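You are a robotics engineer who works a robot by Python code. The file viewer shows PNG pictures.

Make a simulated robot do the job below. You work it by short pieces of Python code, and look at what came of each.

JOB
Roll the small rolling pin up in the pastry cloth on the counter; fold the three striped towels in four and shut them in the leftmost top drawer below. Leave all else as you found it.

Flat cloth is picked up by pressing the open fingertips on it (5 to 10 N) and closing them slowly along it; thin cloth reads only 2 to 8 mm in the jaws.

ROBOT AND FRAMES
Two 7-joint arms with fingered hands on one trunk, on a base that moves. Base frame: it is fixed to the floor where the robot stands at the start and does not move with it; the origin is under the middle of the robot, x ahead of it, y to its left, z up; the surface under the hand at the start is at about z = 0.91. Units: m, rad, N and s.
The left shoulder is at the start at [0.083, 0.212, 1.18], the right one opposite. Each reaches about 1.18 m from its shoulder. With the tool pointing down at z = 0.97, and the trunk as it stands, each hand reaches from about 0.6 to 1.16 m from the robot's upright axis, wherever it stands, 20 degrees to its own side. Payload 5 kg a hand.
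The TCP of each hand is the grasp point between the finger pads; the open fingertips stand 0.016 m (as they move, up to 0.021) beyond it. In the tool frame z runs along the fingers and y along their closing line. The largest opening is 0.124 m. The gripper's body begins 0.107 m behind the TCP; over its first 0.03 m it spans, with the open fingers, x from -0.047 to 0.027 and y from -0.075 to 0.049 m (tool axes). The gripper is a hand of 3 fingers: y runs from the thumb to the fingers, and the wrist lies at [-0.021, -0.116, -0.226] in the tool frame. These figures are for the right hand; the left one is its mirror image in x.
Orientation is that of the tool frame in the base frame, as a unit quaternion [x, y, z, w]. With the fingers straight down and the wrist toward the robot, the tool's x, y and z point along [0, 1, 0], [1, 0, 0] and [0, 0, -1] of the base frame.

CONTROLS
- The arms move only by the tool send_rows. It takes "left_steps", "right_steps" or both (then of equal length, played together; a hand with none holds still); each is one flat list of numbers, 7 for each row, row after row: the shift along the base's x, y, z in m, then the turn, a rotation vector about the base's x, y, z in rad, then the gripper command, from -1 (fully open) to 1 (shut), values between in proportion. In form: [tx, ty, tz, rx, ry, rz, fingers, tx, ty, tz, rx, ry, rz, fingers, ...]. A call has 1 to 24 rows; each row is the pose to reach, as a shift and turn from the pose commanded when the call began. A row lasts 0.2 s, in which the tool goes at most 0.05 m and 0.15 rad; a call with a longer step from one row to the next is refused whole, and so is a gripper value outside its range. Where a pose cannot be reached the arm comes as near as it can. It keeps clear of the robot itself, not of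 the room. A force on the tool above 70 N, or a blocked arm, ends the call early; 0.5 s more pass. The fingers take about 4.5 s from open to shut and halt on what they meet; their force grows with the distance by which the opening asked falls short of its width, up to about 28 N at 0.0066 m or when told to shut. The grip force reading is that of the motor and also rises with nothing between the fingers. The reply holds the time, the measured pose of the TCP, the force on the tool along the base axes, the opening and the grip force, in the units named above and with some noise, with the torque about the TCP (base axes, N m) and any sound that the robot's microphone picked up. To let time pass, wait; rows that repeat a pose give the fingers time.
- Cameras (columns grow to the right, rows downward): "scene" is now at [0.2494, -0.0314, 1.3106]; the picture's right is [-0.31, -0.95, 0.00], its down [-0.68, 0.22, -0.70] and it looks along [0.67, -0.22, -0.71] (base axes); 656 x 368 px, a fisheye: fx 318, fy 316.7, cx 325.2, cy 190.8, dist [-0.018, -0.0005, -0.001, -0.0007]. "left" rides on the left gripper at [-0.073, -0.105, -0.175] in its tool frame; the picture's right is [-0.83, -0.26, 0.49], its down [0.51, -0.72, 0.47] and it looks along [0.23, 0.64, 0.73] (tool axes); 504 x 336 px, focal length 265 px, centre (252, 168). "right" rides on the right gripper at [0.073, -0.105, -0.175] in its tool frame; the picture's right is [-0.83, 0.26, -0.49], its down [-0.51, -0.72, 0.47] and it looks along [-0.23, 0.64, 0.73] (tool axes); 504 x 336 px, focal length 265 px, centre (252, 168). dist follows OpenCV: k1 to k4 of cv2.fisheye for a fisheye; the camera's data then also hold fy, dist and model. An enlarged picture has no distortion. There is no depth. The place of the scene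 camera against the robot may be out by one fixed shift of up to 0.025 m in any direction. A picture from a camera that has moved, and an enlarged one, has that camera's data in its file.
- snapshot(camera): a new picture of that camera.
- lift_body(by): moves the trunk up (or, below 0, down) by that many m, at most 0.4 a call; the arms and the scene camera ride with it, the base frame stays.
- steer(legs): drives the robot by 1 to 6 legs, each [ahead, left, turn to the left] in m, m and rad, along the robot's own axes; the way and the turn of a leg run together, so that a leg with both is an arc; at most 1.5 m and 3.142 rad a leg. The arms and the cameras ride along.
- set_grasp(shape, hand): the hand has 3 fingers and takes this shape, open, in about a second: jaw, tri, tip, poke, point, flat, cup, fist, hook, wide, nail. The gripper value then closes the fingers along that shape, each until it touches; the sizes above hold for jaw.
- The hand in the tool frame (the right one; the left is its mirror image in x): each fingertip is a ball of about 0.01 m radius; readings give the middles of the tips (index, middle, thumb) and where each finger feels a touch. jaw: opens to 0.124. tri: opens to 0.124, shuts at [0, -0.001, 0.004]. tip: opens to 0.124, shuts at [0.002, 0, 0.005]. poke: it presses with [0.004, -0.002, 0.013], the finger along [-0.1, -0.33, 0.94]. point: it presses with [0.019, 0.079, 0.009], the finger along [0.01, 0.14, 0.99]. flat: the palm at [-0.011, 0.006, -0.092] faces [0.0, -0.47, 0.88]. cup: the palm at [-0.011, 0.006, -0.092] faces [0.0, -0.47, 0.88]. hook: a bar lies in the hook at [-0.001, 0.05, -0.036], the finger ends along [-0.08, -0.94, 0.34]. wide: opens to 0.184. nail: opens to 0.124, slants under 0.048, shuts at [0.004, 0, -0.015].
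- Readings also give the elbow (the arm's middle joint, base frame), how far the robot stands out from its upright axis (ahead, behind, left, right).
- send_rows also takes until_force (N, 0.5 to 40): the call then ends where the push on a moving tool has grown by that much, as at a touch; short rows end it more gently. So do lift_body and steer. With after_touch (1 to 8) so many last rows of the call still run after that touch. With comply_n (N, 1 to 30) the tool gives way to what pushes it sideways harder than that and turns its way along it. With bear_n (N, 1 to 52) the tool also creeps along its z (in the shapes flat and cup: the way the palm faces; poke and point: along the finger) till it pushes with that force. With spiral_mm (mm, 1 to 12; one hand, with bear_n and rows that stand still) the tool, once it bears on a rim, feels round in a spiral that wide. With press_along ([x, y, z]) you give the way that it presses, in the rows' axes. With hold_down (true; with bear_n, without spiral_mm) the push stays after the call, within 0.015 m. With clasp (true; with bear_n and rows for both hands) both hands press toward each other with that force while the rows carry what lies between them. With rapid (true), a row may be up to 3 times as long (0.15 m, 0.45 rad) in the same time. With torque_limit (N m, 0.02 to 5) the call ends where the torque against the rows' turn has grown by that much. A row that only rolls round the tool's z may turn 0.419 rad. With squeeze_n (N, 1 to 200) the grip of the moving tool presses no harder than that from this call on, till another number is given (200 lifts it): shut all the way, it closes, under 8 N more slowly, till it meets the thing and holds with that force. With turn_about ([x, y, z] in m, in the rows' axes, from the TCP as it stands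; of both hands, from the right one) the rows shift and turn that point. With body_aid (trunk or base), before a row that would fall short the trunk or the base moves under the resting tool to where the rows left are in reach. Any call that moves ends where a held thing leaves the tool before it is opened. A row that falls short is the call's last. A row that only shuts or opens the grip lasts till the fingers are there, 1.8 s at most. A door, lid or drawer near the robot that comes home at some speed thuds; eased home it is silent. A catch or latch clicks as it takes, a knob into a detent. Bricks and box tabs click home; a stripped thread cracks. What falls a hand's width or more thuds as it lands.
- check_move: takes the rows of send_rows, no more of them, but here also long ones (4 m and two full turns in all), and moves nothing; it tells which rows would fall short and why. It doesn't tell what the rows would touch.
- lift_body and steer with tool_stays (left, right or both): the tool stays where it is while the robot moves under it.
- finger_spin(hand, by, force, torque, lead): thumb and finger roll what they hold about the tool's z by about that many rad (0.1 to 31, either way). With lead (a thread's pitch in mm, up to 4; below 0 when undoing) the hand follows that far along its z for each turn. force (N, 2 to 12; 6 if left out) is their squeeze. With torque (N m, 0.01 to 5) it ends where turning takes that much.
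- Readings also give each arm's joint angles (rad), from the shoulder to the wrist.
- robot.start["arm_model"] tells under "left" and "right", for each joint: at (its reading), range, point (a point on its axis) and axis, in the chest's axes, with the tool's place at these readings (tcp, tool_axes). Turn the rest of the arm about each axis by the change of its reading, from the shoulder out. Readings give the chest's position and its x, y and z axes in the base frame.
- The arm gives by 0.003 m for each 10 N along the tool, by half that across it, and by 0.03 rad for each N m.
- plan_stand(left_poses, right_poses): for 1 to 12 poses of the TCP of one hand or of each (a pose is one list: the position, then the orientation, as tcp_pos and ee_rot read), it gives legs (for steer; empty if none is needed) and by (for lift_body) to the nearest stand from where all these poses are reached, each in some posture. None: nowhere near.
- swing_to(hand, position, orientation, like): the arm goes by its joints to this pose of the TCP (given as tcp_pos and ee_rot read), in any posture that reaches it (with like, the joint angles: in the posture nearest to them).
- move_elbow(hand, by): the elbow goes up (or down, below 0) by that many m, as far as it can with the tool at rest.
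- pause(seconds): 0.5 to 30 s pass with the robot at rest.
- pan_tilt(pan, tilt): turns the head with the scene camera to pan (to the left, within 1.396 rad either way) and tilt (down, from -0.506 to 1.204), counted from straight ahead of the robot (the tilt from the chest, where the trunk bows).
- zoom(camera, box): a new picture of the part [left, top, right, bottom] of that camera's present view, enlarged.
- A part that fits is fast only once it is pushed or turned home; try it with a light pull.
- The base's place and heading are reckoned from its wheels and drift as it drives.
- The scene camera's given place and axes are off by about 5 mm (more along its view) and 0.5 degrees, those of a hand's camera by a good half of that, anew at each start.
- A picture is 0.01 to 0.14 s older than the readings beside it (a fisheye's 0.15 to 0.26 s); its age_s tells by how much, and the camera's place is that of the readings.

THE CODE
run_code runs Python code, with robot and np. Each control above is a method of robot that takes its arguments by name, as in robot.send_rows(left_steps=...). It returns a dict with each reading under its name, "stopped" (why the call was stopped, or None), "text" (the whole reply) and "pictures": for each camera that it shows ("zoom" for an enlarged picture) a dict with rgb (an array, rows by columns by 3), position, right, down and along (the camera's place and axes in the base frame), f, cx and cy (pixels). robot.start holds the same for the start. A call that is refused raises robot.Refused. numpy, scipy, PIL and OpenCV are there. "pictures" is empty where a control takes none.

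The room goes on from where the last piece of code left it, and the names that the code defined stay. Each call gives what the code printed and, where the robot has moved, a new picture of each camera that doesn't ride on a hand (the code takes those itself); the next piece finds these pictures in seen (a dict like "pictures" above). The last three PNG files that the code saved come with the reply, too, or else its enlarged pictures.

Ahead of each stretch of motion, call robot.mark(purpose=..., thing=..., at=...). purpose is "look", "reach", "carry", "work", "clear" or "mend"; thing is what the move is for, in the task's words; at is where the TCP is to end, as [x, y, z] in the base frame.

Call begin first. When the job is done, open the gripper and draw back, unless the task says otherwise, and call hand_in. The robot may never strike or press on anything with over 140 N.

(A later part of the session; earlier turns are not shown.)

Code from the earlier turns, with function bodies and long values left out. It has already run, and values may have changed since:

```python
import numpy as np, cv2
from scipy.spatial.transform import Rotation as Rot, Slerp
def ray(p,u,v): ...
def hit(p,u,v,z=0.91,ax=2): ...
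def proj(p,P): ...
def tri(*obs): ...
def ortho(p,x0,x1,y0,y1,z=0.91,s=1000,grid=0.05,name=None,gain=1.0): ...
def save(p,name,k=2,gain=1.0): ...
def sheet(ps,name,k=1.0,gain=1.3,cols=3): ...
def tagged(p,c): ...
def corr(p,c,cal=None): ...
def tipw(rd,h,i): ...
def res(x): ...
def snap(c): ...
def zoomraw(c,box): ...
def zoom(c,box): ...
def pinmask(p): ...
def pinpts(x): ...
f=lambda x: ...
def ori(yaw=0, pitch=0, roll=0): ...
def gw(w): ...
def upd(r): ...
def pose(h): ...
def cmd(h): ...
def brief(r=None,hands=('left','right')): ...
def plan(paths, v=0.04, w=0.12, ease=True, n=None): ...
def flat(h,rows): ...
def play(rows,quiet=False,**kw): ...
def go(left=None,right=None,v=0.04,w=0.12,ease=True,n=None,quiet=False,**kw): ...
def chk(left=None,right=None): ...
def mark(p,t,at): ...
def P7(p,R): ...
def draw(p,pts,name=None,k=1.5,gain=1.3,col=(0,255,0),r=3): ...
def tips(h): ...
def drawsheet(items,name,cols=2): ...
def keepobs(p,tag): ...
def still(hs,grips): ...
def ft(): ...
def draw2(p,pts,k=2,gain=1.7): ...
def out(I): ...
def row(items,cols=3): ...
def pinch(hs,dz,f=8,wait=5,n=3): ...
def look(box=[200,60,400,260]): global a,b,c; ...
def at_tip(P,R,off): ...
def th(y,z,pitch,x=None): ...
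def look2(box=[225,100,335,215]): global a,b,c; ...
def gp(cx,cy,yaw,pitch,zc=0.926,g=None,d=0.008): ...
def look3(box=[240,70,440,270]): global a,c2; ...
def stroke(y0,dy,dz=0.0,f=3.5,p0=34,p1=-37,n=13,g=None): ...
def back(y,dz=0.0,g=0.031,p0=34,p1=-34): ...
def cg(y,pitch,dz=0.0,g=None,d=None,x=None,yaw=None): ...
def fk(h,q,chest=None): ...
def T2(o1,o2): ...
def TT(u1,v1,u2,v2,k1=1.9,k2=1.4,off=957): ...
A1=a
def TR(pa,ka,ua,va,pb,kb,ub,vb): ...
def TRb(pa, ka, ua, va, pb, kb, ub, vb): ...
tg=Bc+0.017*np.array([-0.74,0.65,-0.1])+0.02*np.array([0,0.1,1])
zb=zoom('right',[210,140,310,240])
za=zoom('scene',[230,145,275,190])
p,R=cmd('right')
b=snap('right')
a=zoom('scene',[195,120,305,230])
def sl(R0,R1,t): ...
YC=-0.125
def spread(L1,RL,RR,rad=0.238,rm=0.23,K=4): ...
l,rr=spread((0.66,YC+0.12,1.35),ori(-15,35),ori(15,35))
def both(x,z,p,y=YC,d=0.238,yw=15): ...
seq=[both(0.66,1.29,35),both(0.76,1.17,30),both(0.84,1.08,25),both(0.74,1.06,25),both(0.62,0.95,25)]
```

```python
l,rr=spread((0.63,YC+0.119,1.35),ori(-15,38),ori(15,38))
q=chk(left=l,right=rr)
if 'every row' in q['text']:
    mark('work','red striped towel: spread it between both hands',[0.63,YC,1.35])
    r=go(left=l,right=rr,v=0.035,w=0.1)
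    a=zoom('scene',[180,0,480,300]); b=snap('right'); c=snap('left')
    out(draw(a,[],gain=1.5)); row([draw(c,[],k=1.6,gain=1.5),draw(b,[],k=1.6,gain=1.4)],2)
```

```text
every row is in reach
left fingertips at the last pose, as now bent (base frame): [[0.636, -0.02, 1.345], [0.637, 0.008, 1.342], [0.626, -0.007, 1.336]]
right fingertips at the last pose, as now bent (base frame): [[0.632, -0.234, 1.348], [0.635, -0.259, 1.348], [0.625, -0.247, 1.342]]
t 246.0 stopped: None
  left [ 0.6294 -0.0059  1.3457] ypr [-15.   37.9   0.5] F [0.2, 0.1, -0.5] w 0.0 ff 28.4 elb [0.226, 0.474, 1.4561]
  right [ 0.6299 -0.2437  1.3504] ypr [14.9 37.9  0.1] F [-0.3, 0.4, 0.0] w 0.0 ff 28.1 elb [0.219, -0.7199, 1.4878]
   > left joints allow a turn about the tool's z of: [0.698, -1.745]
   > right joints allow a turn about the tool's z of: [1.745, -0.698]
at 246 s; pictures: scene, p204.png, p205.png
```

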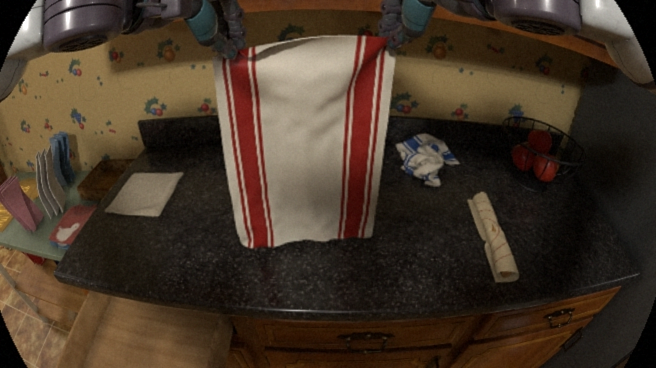

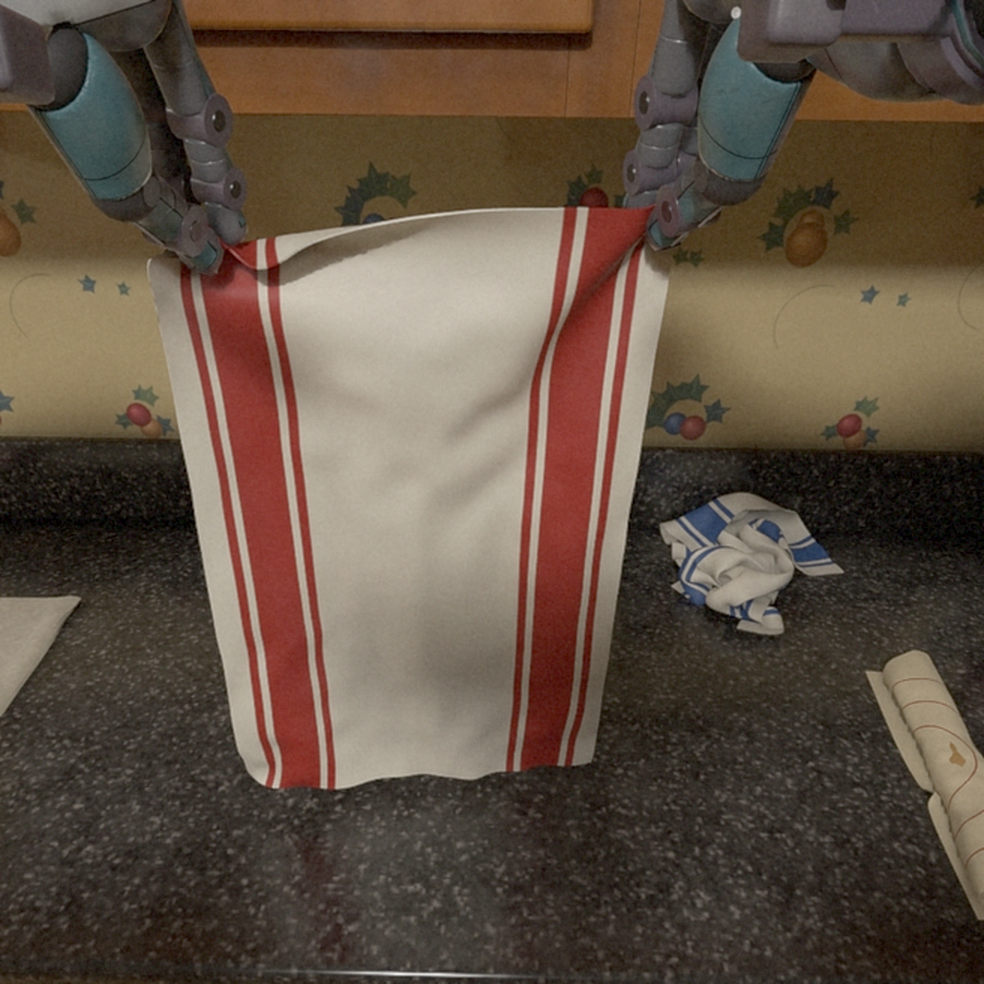

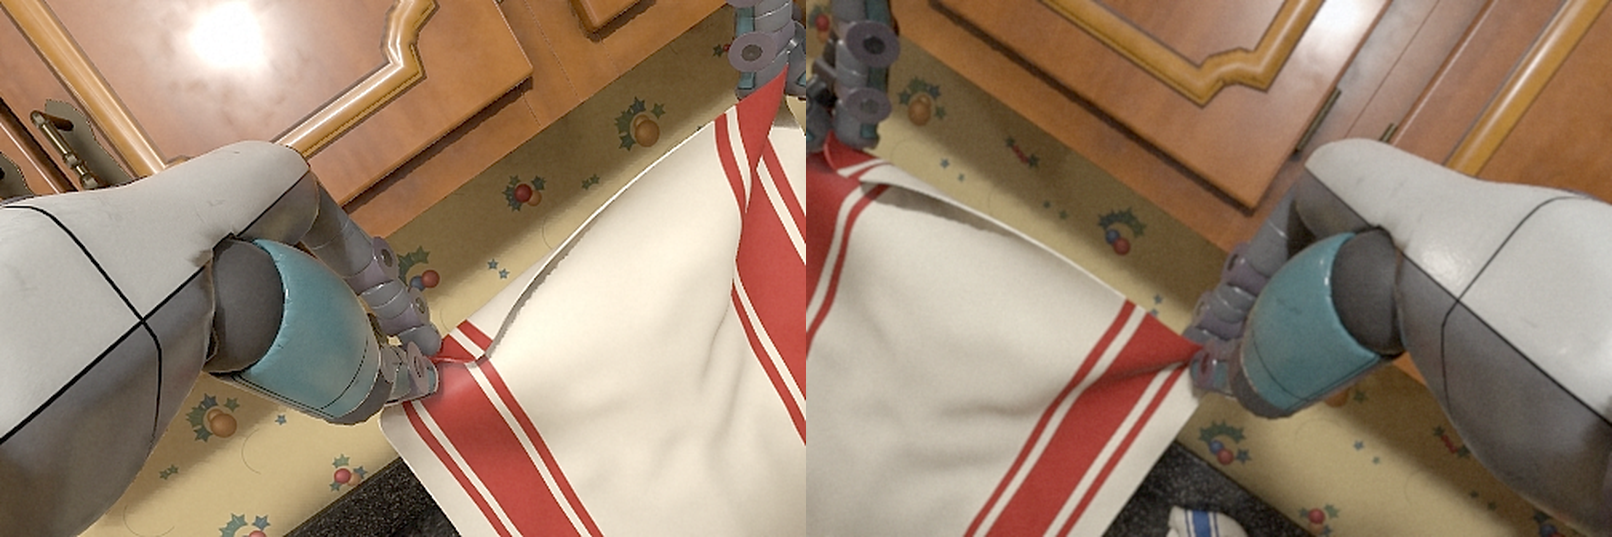

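```python
def H(p,u,v,val=0.912,ax=2,k=1.5): return np.round(hit(p,(u+.5)/k-.5,(v+.5)/k-.5,val,ax),4)
for nm,u,v in [('TL',150,262),('TR',668,255),('topmid',500,210),('BLedge',238,750),('BL',268,788),('Bmid',430,776),('BR',593,763),('midL',190,500),('midR',632,500)]:
    print(nm,H(a,u,v,0.635,0),H(a,u,v,0.65,0),H(a,u,v))
out(draw(zoom('scene',[220,150,390,290]),[],gain=1.6))
```

```text
TL [0.635  0.0269 1.3281] [0.65   0.0321 1.3247] [2.4739 0.6658 0.912 ]
TR [ 0.635  -0.2436  1.3335] [ 0.65   -0.2472  1.3303] [ 2.5991 -0.712   0.912 ]
topmid [ 0.635  -0.155   1.3539] [ 0.65   -0.1557  1.3513] [ 3.2261 -0.2754  0.912 ]
BLedge [0.635  0.0402 0.9707] [0.65   0.0458 0.9557] [0.6937 0.0622 0.912 ]
BL [0.635  0.0228 0.9267] [0.65   0.0279 0.9103] [0.6484 0.0274 0.912 ]
Bmid [ 0.635  -0.1107  0.9403] [ 0.65   -0.11    0.9243] [ 0.6616 -0.1094  0.912 ]
BR [ 0.635  -0.2427  0.9548] [ 0.65   -0.2462  0.9393] [ 0.6764 -0.2524  0.912 ]
midL [0.635  0.0339 1.1902] [0.65   0.0393 1.1823] [1.1648 0.2258 0.912 ]
midR [ 0.635  -0.2434  1.191 ] [ 0.65   -0.2469  1.1831] [ 1.1682 -0.3702  0.912 ]
at 249 s; pictures: p206.png
```

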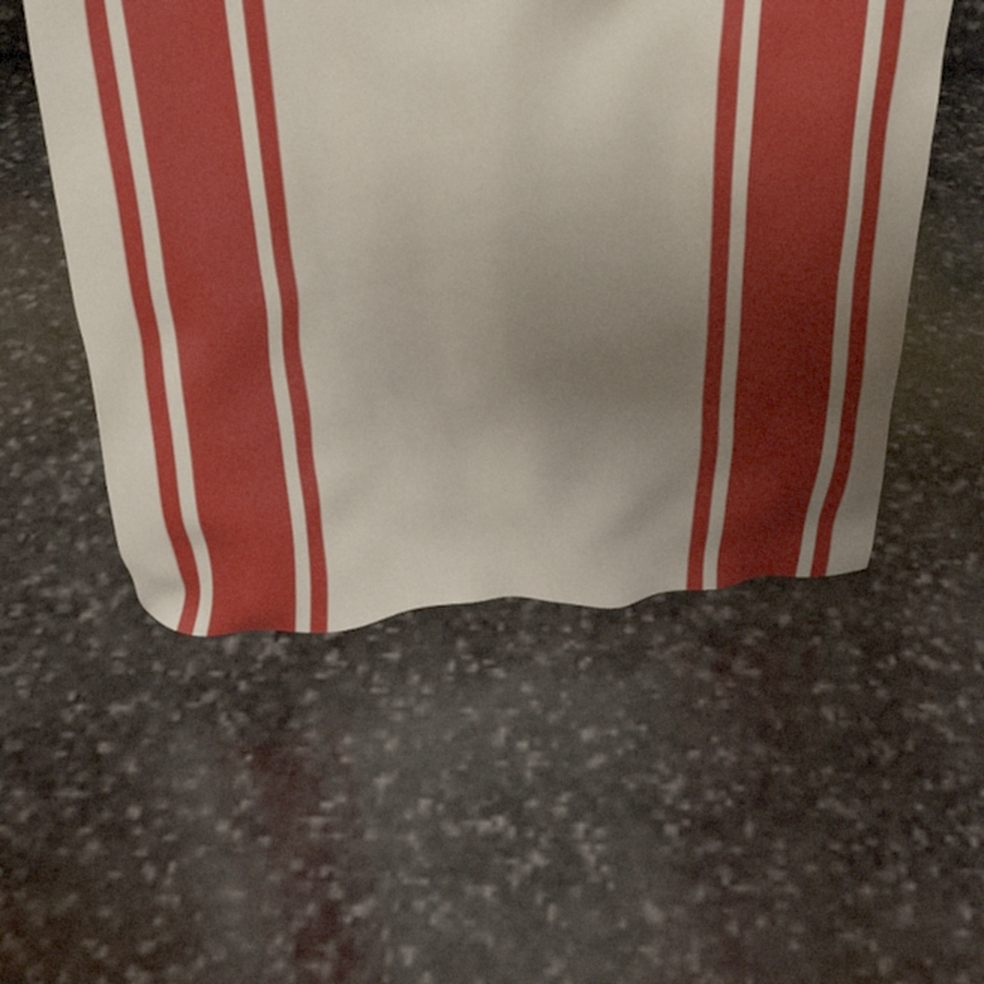

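```python
def two(seq,y=YC,d=0.238,yw=15):
    s=[both(x,z,p,y,d,yw) for x,z,p in seq]; return dict(left=[q[0] for q in s],right=[q[1] for q in s])
S1=[(0.59,1.385,33),(0.555,1.375,30),(0.585,1.325,30),(0.68,1.23,28),(0.785,1.125,25)]
S2=[(0.70,1.06,22),(0.585,0.945,20)]
chk(**two(S1+S2))
chk(**two([(0.60,1.30,28),(0.60,1.0,22),(0.56,0.945,20)]))
```

```text
every row is in reach
left fingertips at the last pose, as now bent (base frame): [[0.591, -0.02, 0.937], [0.591, 0.008, 0.937], [0.578, -0.006, 0.933]]
right fingertips at the last pose, as now bent (base frame): [[0.587, -0.234, 0.941], [0.59, -0.259, 0.942], [0.578, -0.248, 0.939]]
every row is in reach
left fingertips at the last pose, as now bent (base frame): [[0.566, -0.02, 0.937], [0.566, 0.008, 0.937], [0.553, -0.006, 0.933]]
right fingertips at the last pose, as now bent (base frame): [[0.562, -0.234, 0.941], [0.565, -0.259, 0.942], [0.553, -0.248, 0.939]]
at 249 s; pictures: scene
```

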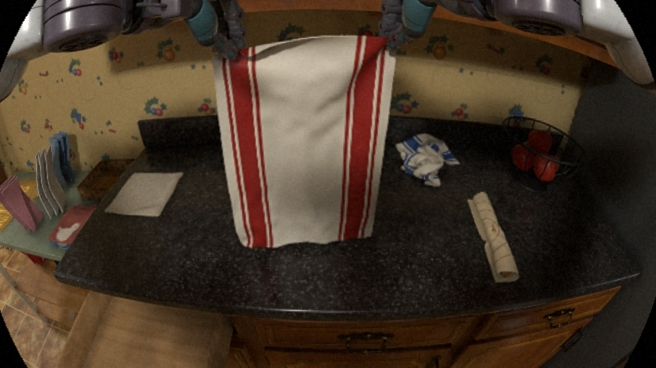

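```python
mark('work','red striped towel: lay its lower half flat on the counter',[0.785,YC,1.125])
r=go(**two([(0.60,1.385,34),(0.555,1.39,31)]),v=0.02)
a=zoom('scene',[200,140,410,350]); out(draw(a,[],gain=1.6))
```

```text
t 250.9 stopped: None
  left [ 0.5554 -0.0065  1.385 ] ypr [-14.7  31.    0.1] F [0.2, 0.1, -0.4] w 0.0 ff 28.3 elb [0.188, 0.479, 1.4849]
  right [ 0.5553 -0.244   1.3898] ypr [15.  31.1 -0.1] F [-0.1, 0.5, 0.0] w 0.0 ff 27.3 elb [0.173, -0.725, 1.5167]
   > left joints allow a turn about the tool's z of: [4.014, -1.745]
   > right joints allow a turn about the tool's z of: [1.745, -4.014]
at 251 s; pictures: scene, p207.png
```

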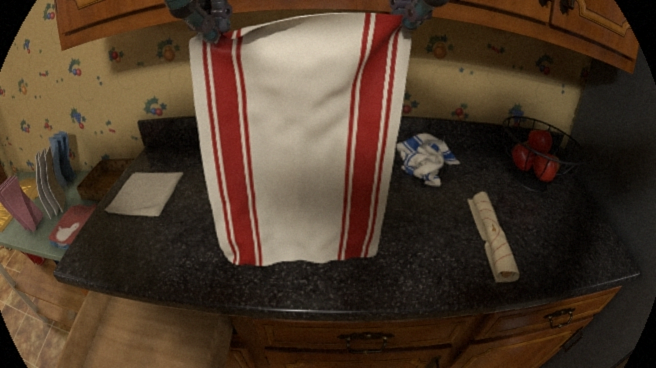

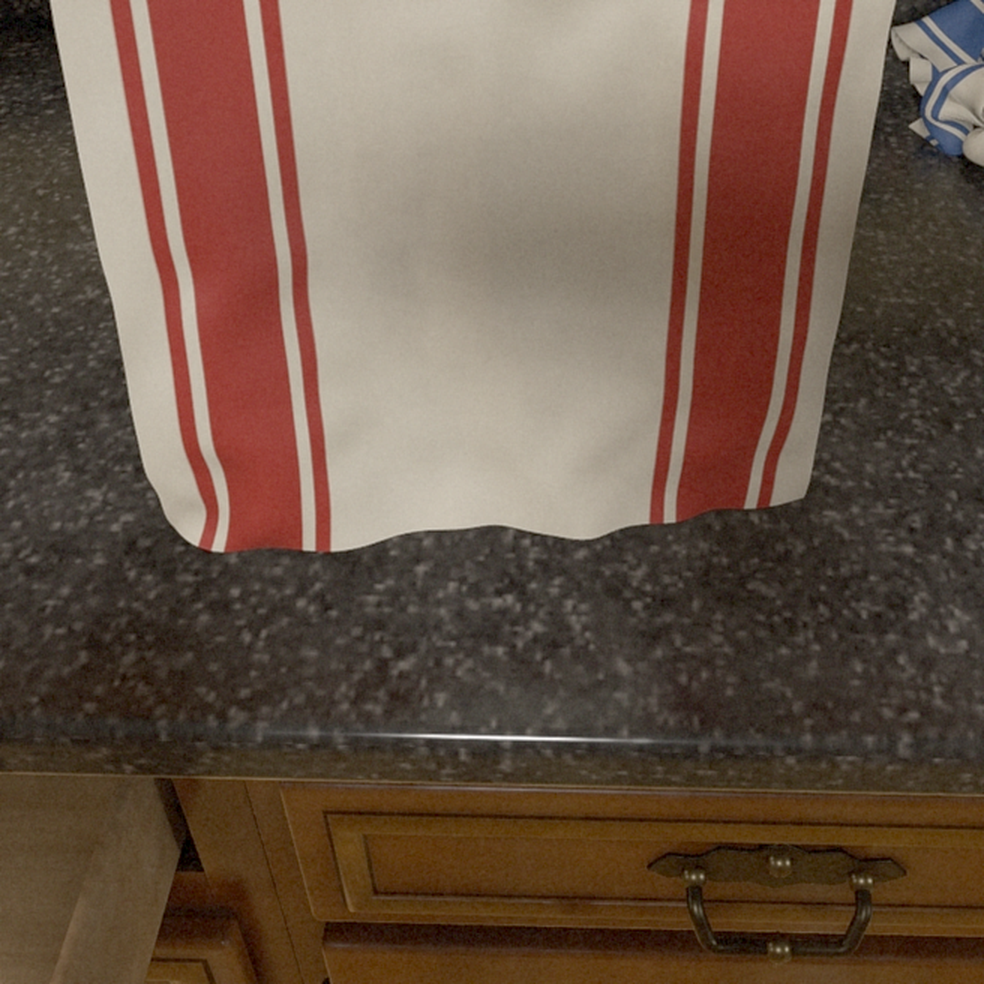

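```python
for nm,u,v in [('BLedge',160,505),('BL',212,550),('B1',330,551),('Bmid',490,526),('B2',585,540),('BR',805,497)]:
    print(nm,H(a,u,v,0.555,0),H(a,u,v,0.57,0),H(a,u,v,0.585,0))
```

```text
BLedge [0.555  0.0512 0.9752] [0.57   0.0585 0.9572] [0.585  0.0658 0.9392]
BL [0.555  0.0335 0.9432] [0.57   0.0401 0.9239] [0.585  0.0467 0.9047]
B1 [ 0.555  -0.0209  0.942 ] [ 0.57   -0.0164  0.9227] [ 0.585  -0.012   0.9034]
Bmid [ 0.555  -0.0959  0.9595] [ 0.57   -0.0944  0.9409] [ 0.585  -0.0929  0.9222]
B2 [ 0.555  -0.1394  0.9491] [ 0.57   -0.1397  0.9301] [ 0.585  -0.1399  0.911 ]
BR [ 0.555  -0.2384  0.9787] [ 0.57   -0.2425  0.9608] [ 0.585  -0.2467  0.943 ]
at 251 s; pictures: none, as the robot has not moved
```

```python
r=go(**two([(0.572,1.352,31),(0.635,1.318,30),(0.725,1.24,28),(0.805,1.135,25)]),v=0.022)
a=zoom('scene',[200,90,410,300]); out(draw(a,[],gain=1.6))
```

```text
t 258.4 stopped: None
  left [ 0.8065 -0.0065  1.1305] ypr [-15.2  25.1   0.5] F [-0.2, 0.2, -0.5] w 0.0 ff 28.3 elb [0.3509, 0.4002, 1.3991]
  right [ 0.8052 -0.2437  1.1358] ypr [15.2 25.3  0. ] F [-0.2, 0.4, 0.0] w 0.0 ff 28.2 elb [0.3519, -0.6451, 1.426]
   > left joints allow a turn about the tool's z of: [0.524, -1.222]
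   > right joints allow a turn about the tool's z of: [1.222, -0.524]
at 259 s; pictures: scene, p208.png
```

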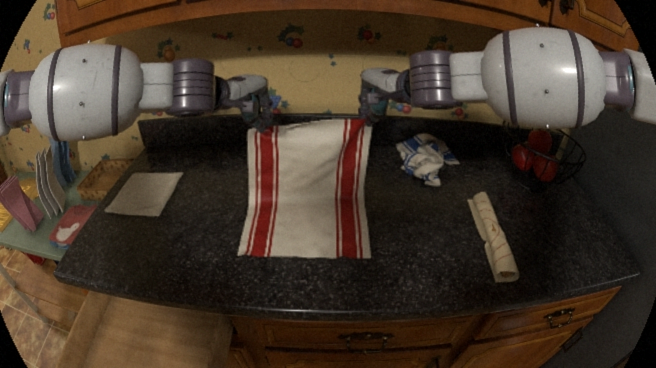

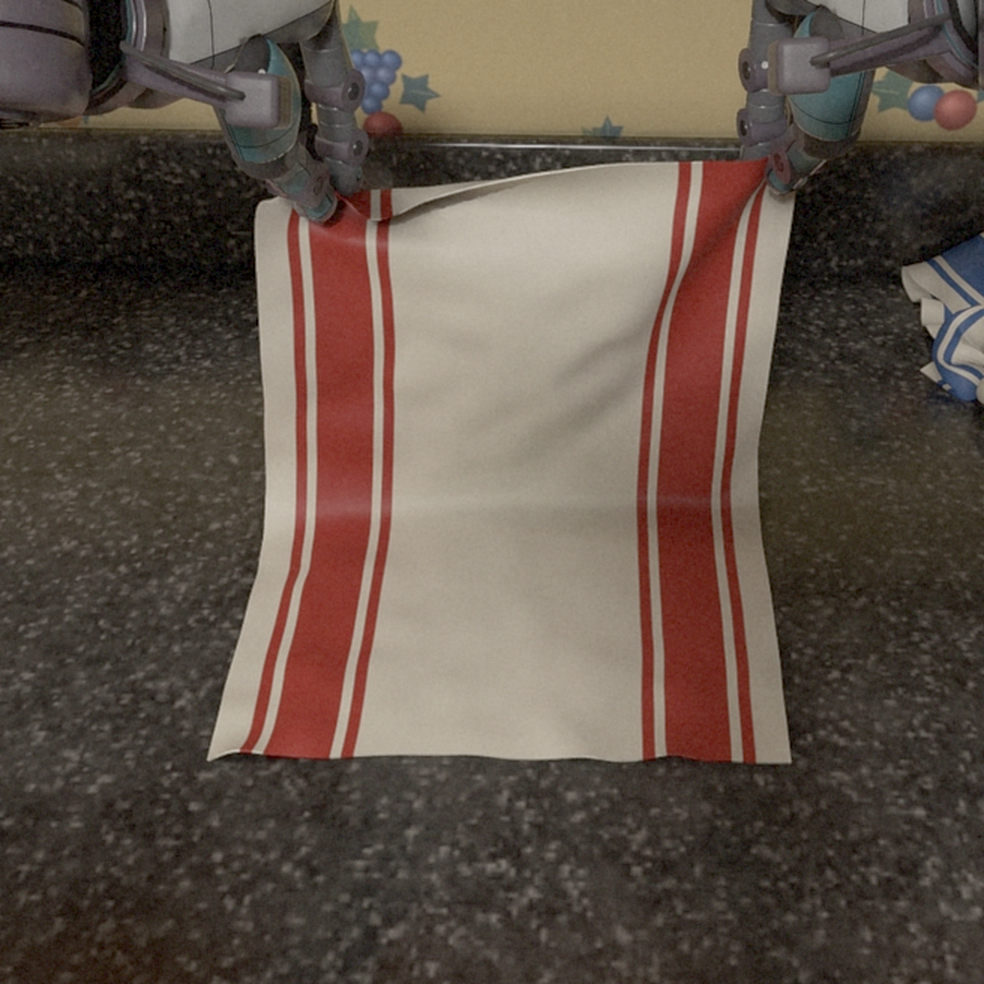

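```python
for nm,u,v in [('BL',207,761),('BR',792,764),('L',265,530),('R',760,520),('stripeL outer',240,751),('stripeL wide o',265,752),('stripeL wide i',331,757),('stripeR outer',756,763),('stripeR wide o',731,761),('stripeR wide i',666,757)]:
    print(nm,H(a,u,v))
for nm,u,v in [('TL',257,205),('TR',796,197),('thumbL',322,212),('thumbR',778,185),('Lmid',262,370),('Rmid',771,370)]:
    print(nm,H(a,u,v,0.80,0),H(a,u,v,0.81,0))
print(tips('left'),tips('right'))
zl=zoom('left',[150,130,290,270]); zr=zoom('right',[170,130,310,270]); s1=zoom('scene',[240,105,290,155]); s2=zoom('scene',[335,100,385,150])
row([draw(zl,[],k=1.3,gain=1.5),draw(zr,[],k=1.3,gain=1.5),draw(s1,[],k=1,gain=1.6),draw(s2,[],k=1,gain=1.6)],2)
```

```text
BL [0.6102 0.0446 0.912 ]
BR [ 0.6067 -0.2437  0.912 ]
L [0.7856 0.0473 0.912 ]
R [ 0.7943 -0.249   0.912 ]
stripeL outer [0.6165 0.0296 0.912 ]
stripeL wide o [0.6157 0.0172 0.912 ]
stripeL wide i [ 0.6124 -0.0159  0.912 ]
stripeR outer [ 0.6074 -0.2259  0.912 ]
stripeR wide o [ 0.6087 -0.2137  0.912 ]
stripeR wide i [ 0.6115 -0.1816  0.912 ]
TL [0.8    0.0255 1.1172] [0.81   0.028  1.1121]
TR [ 0.8    -0.2498  1.1226] [ 0.81   -0.2517  1.1176]
thumbL [ 0.8    -0.0071  1.1133] [ 0.81   -0.0051  1.1082]
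thumbR [ 0.8    -0.2399  1.1292] [ 0.81   -0.2416  1.1244]
Lmid [0.8    0.0371 1.0164] [0.81   0.0398 1.0098]
Rmid [ 0.8    -0.2467  1.0167] [ 0.81   -0.2485  1.01  ]
[array([ 0.8122, -0.0206,  1.1278]), array([0.8118, 0.0076, 1.1265]), array([ 0.8003, -0.0066,  1.1232])] [array([ 0.807 , -0.2342,  1.1328]), array([ 0.811 , -0.2596,  1.1334]), array([ 0.7993, -0.2483,  1.129 ])]
at 259 s; pictures: p209.png
```

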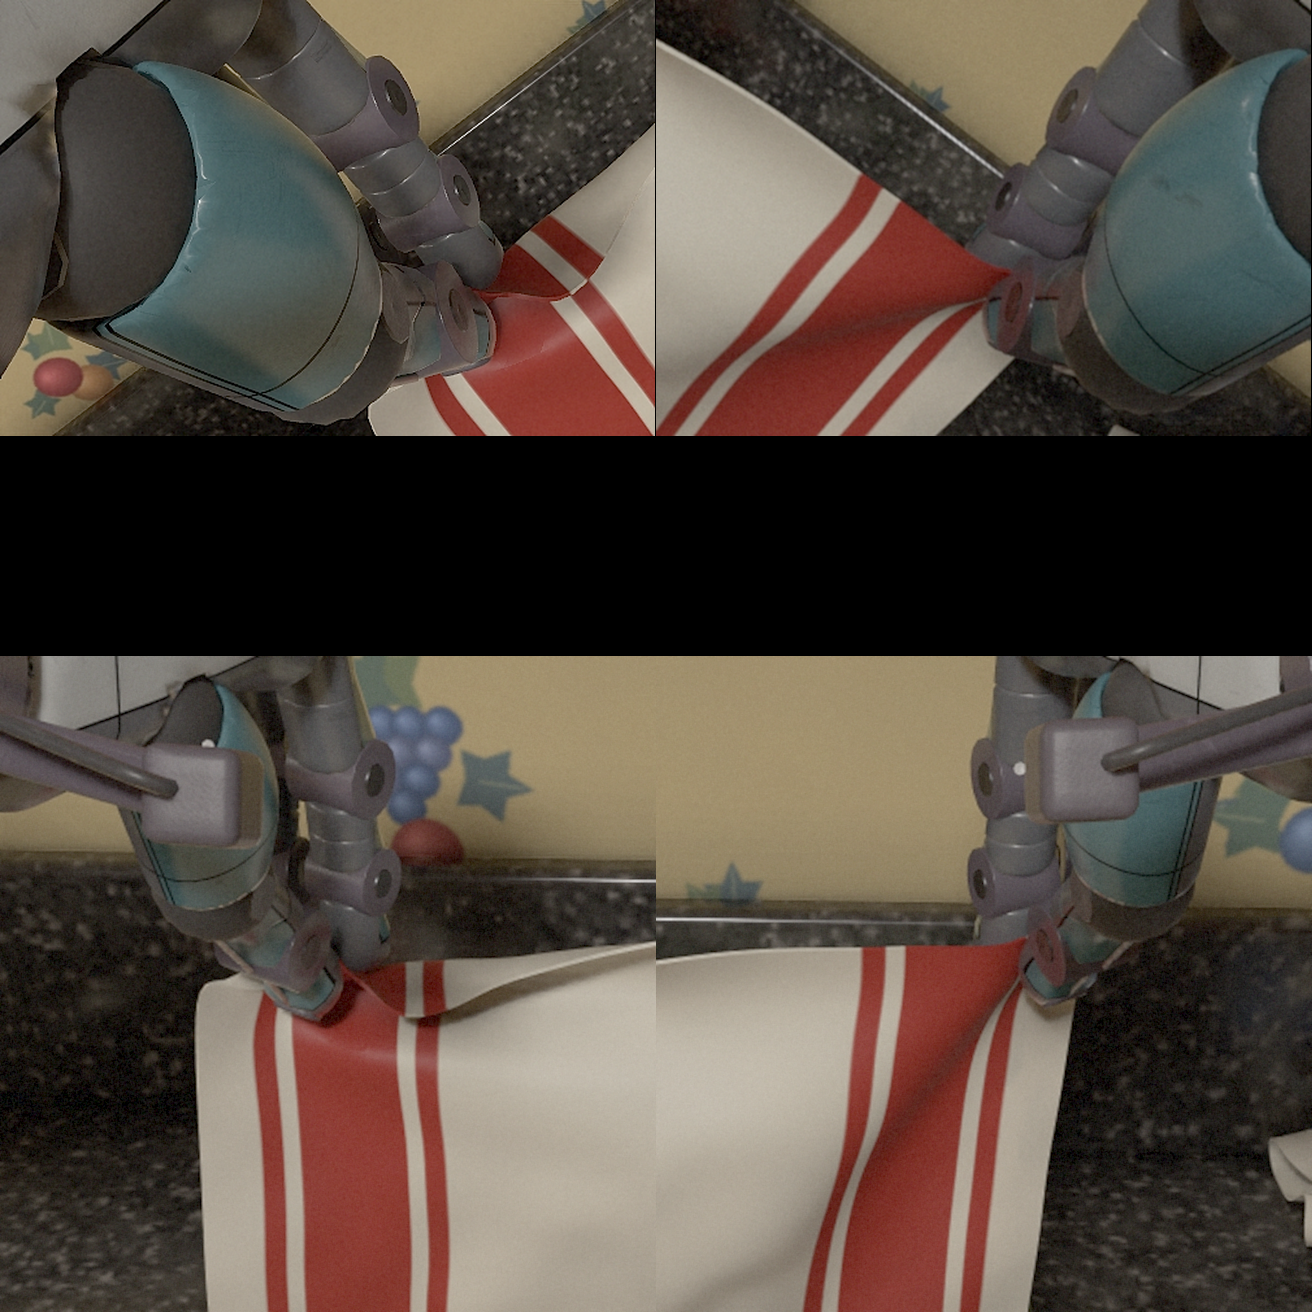

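```python
for uv in [(765,692),(722,688),(718,680),(650,660),(810,652)]:
    print(uv,H(A1,*uv,0.912),H(A1,*uv,0.93),H(A1,*uv,0.95))
b=snap('right'); c=snap('left'); row([draw(c,[],k=1.6,gain=1.5),draw(b,[],k=1.6,gain=1.4)],2)
```

```text
(765, 692) [ 0.8458 -0.1938  0.912 ] [ 0.8225 -0.1917  0.93  ] [ 0.7966 -0.1894  0.95  ]
(722, 688) [ 0.8513 -0.1575  0.912 ] [ 0.8279 -0.1567  0.93  ] [ 0.8018 -0.1558  0.95  ]
(718, 680) [ 0.8626 -0.1544  0.912 ] [ 0.8388 -0.1536  0.93  ] [ 0.8123 -0.1528  0.95  ]
(650, 660) [ 0.8919 -0.0951  0.912 ] [ 0.867  -0.0964  0.93  ] [ 0.8394 -0.0979  0.95  ]
(810, 652) [ 0.9041 -0.2373  0.912 ] [ 0.8788 -0.2337  0.93  ] [ 0.8507 -0.2297  0.95  ]
at 259 s; pictures: p210.png
```

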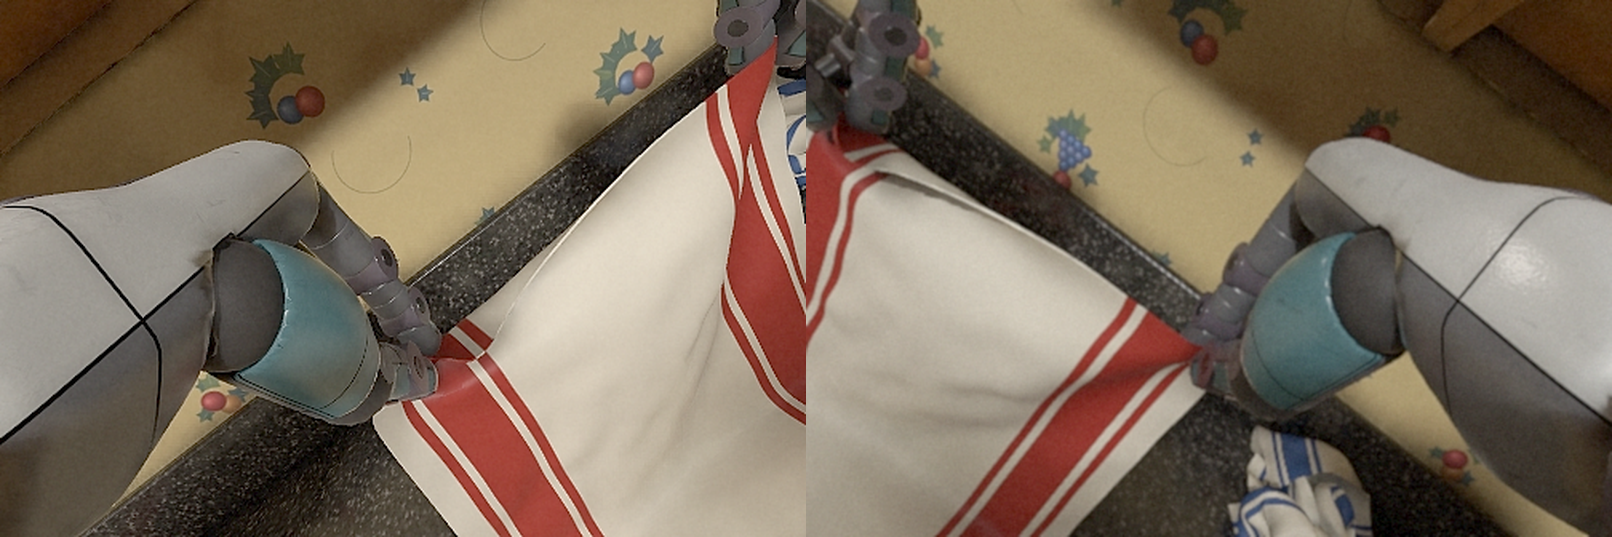

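```python
mark('work','red striped towel: first fold, held edge onto the hem',[0.63,-0.114,0.945])
L=[((0.835,-0.002,1.118),ori(-15,25),None),((0.775,0.002,1.10),ori(-15,25),None),((0.708,0.004,1.055),ori(-15,25),None),((0.662,0.005,1.0),ori(-15,25),None),((0.642,0.005,0.965),ori(-15,25),None)]
Rr=[((0.833,-0.24,1.113),ori(15,25),None),((0.77,-0.236,1.097),ori(15,25),None),((0.698,-0.234,1.052),ori(15,25),None),((0.648,-0.233,0.996),ori(15,25),None),((0.626,-0.233,0.96),ori(15,25),None)]
r=go(left=L,right=Rr,v=0.022)
a=zoom('scene',[220,140,400,320]); b=snap('right'); c=snap('left'); out(draw(a,[],gain=1.6)); row([draw(c,[],k=1.6,gain=1.5),draw(b,[],k=1.6,gain=1.4)],2)
```

```text
t 262.4 stopped: None
  left [0.6428 0.0049 0.9608] ypr [-14.9  24.9   0.2] F [0.1, 0.0, -0.3] w 0.0 ff 28.3 elb [0.329, 0.4362, 1.3428]
  right [ 0.6257 -0.2333  0.9601] ypr [15.1 25.   0.1] F [-0.3, 0.3, 0.2] w 0.0 ff 28.3 elb [0.3461, -0.678, 1.337]
   > left joints allow a turn about the tool's z of: [5.76, -1.571]
   > right joints allow a turn about the tool's z of: [1.571, -3.491]
at 263 s; pictures: scene, p211.png, p212.png
```

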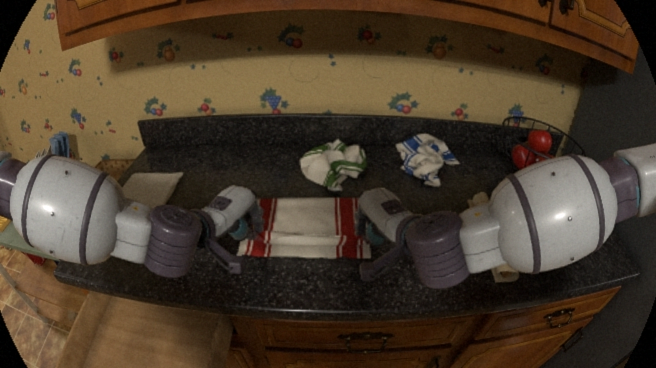

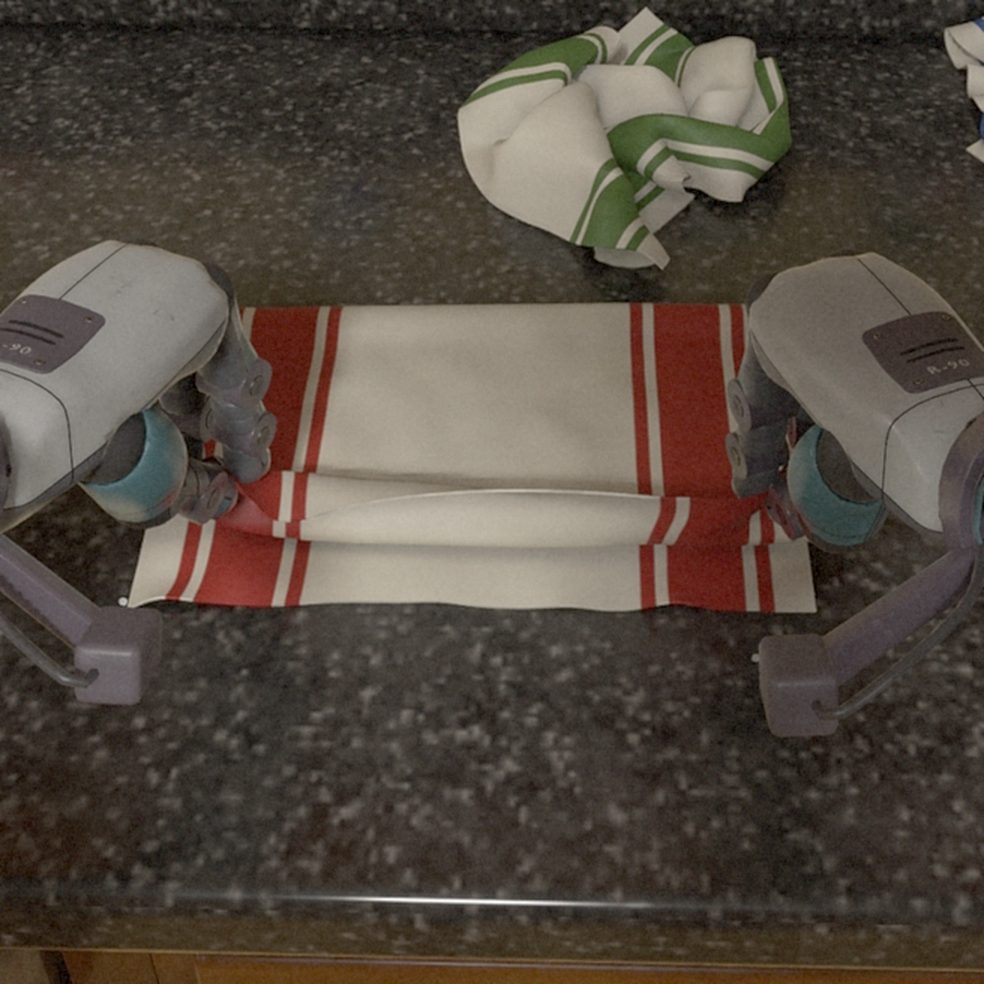

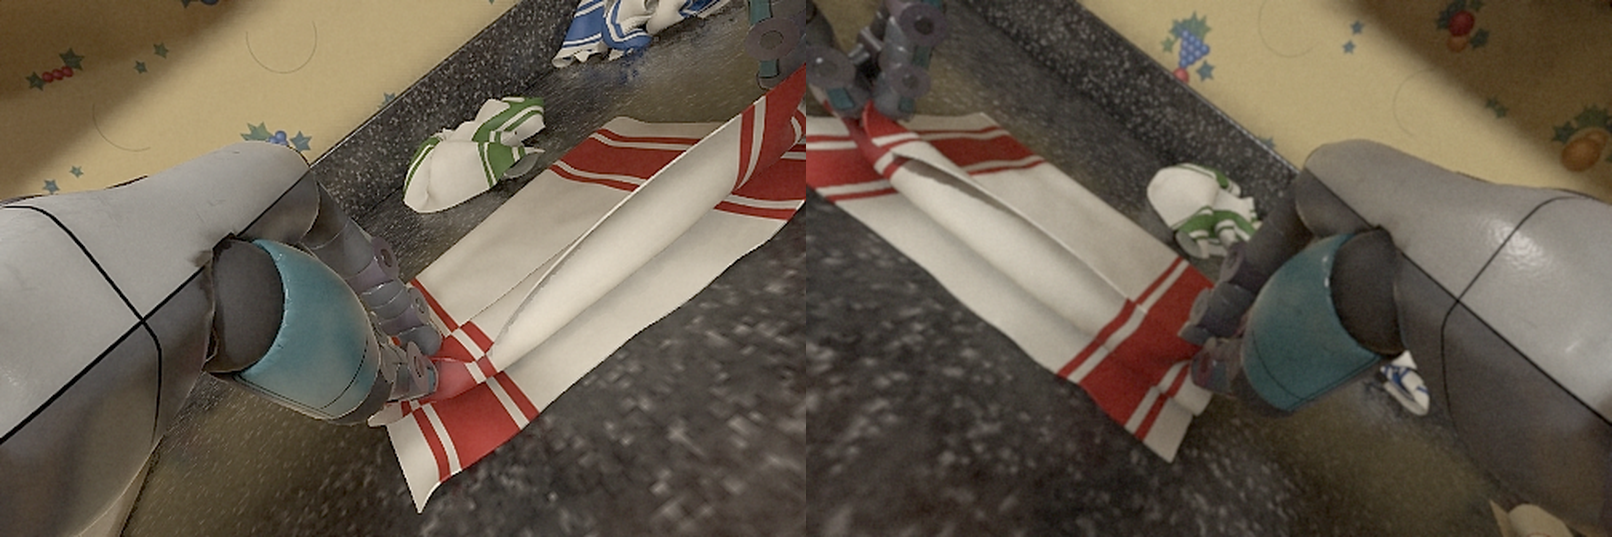

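```python
for nm,u,v,z in [('foldL',330,305,0.918),('foldR',640,303,0.918),('BL',130,607,0.912),('BR',816,612,0.912),('Bmid',500,607,0.912),('bulge',500,545,0.925),('topedge',500,491,0.96),('stripe top L',300,473,0.915),('stripe top R',643,490,0.915),('stripe bot L',300,545,0.912),('stripe bot R',647,548,0.912)]:
    print(nm,H(a,u,v,z))
# top edge and bulge by stereo (thin inner stripe of the right band)
print('edge R stripe',TR(a,1.5,669,497,b,1.6,1132-806,300))
print('edge L stripe',TR(a,1.5,292,522,c,1.6,487,352))
zl=zoom('left',[200,120,420,336]); zr=zoom('right',[80,100,300,320]); row([draw(zl,[],k=1.8,gain=1.3),draw(zr,[],k=1.8,gain=1.4)],2)
```

```text
foldL [ 0.8042 -0.0197  0.918 ]
foldR [ 0.8055 -0.1792  0.918 ]
BL [0.6115 0.0432 0.912 ]
BR [ 0.6071 -0.2446  0.912 ]
Bmid [ 0.6106 -0.1118  0.912 ]
bulge [ 0.6335 -0.1115  0.925 ]
topedge [ 0.6313 -0.1123  0.96  ]
stripe top L [ 0.6867 -0.0188  0.915 ]
stripe top R [ 0.6753 -0.1748  0.915 ]
stripe bot L [ 0.6457 -0.0236  0.912 ]
stripe bot R [ 0.6432 -0.1752  0.912 ]
edge R stripe (array([ 0.639 , -0.1822,  0.9472]), array([0.0011, 0.0011]))
edge L stripe (array([ 0.6175, -0.0294,  0.9541]), array([0.0023, 0.0023]))
at 266 s; pictures: p213.png
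```

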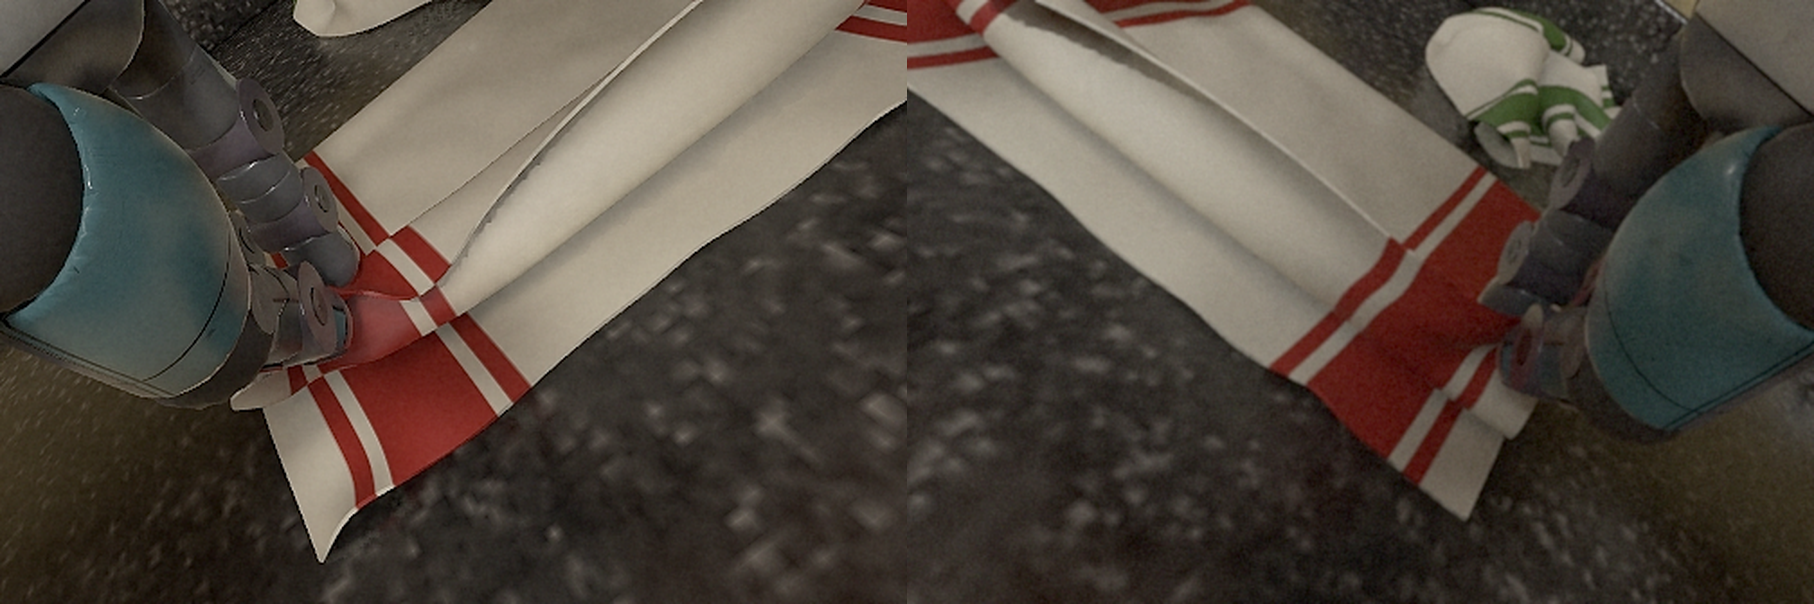

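```python
r=go(left=[((0.62,0.005,0.948),ori(-15,30),None)],right=[((0.605,-0.233,0.943),ori(15,30),None)],v=0.012)
mark('clear','red striped towel: let go of the folded edge',[0.57,-0.114,0.99])
r=play({h:[(*cmd(h),gw(0.034))] for h in ('left','right')})
a0=zoom('scene',[220,170,400,300])
r=go(left=[((0.595,0.007,0.955),None,None),((0.575,0.02,1.0),None,None)],right=[((0.58,-0.235,0.95),None,None),((0.56,-0.25,0.995),None,None)],v=0.018)
a=zoom('scene',[220,140,400,320]); b=snap('right'); c=snap('left'); out(draw(a0,[],gain=1.6)); out(draw(a,[],gain=1.6)); row([draw(c,[],k=1.6,gain=1.5),draw(b,[],k=1.6,gain=1.4)],2)
```

```text
t 269.5 stopped: None
  left [0.6218 0.0049 0.943 ] ypr [-14.9  30.1   0.3] F [0.0, 0.2, -0.2] w 0.0 ff 28.4 elb [0.3301, 0.438, 1.324]
  right [ 0.6042 -0.2328  0.9433] ypr [15.3 29.8 -0.3] F [0.0, 0.3, 0.3] w 0.0 ff 27.9 elb [0.35, -0.677, 1.321]
   > left joints allow a turn about the tool's z of: [5.585, -1.396]
   > right joints allow a turn about the tool's z of: [1.396, -3.84]
t 271.2 stopped: None
  left [0.6206 0.005  0.9433] ypr [-14.9  30.1   0.3] F [0.1, 0.3, -0.2] w 0.0365 ff 0.1 elb [0.329, 0.4392, 1.324]
  right [ 0.6041 -0.2329  0.9432] ypr [15.3 29.8 -0.3] F [0.0, 0.3, 0.3] w 0.0338 ff 0.1 elb [0.35, -0.6781, 1.32]
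   > left joints allow a turn about the tool's z of: [5.585, -1.396]
   > right joints allow a turn about the tool's z of: [1.396, -3.84]
t 272.8 stopped: None
  left [0.5762 0.0202 0.9953] ypr [-14.9  30.1   0.3] F [-0.1, -0.1, -0.3] w 0.0334 ff 0.0 elb [0.2901, 0.4631, 1.364]
  right [ 0.5593 -0.2494  0.9947] ypr [15.2 29.8 -0.3] F [0.0, 0.4, 0.1] w 0.0336 ff 0.1 elb [0.3087, -0.7111, 1.345]
   > left joints allow a turn about the tool's z of: [5.585, -1.396]
   > right joints allow a turn about the tool's z of: [1.396, -5.585]
at 273 s; pictures: scene, p214.png, p215.png, p216.png
```

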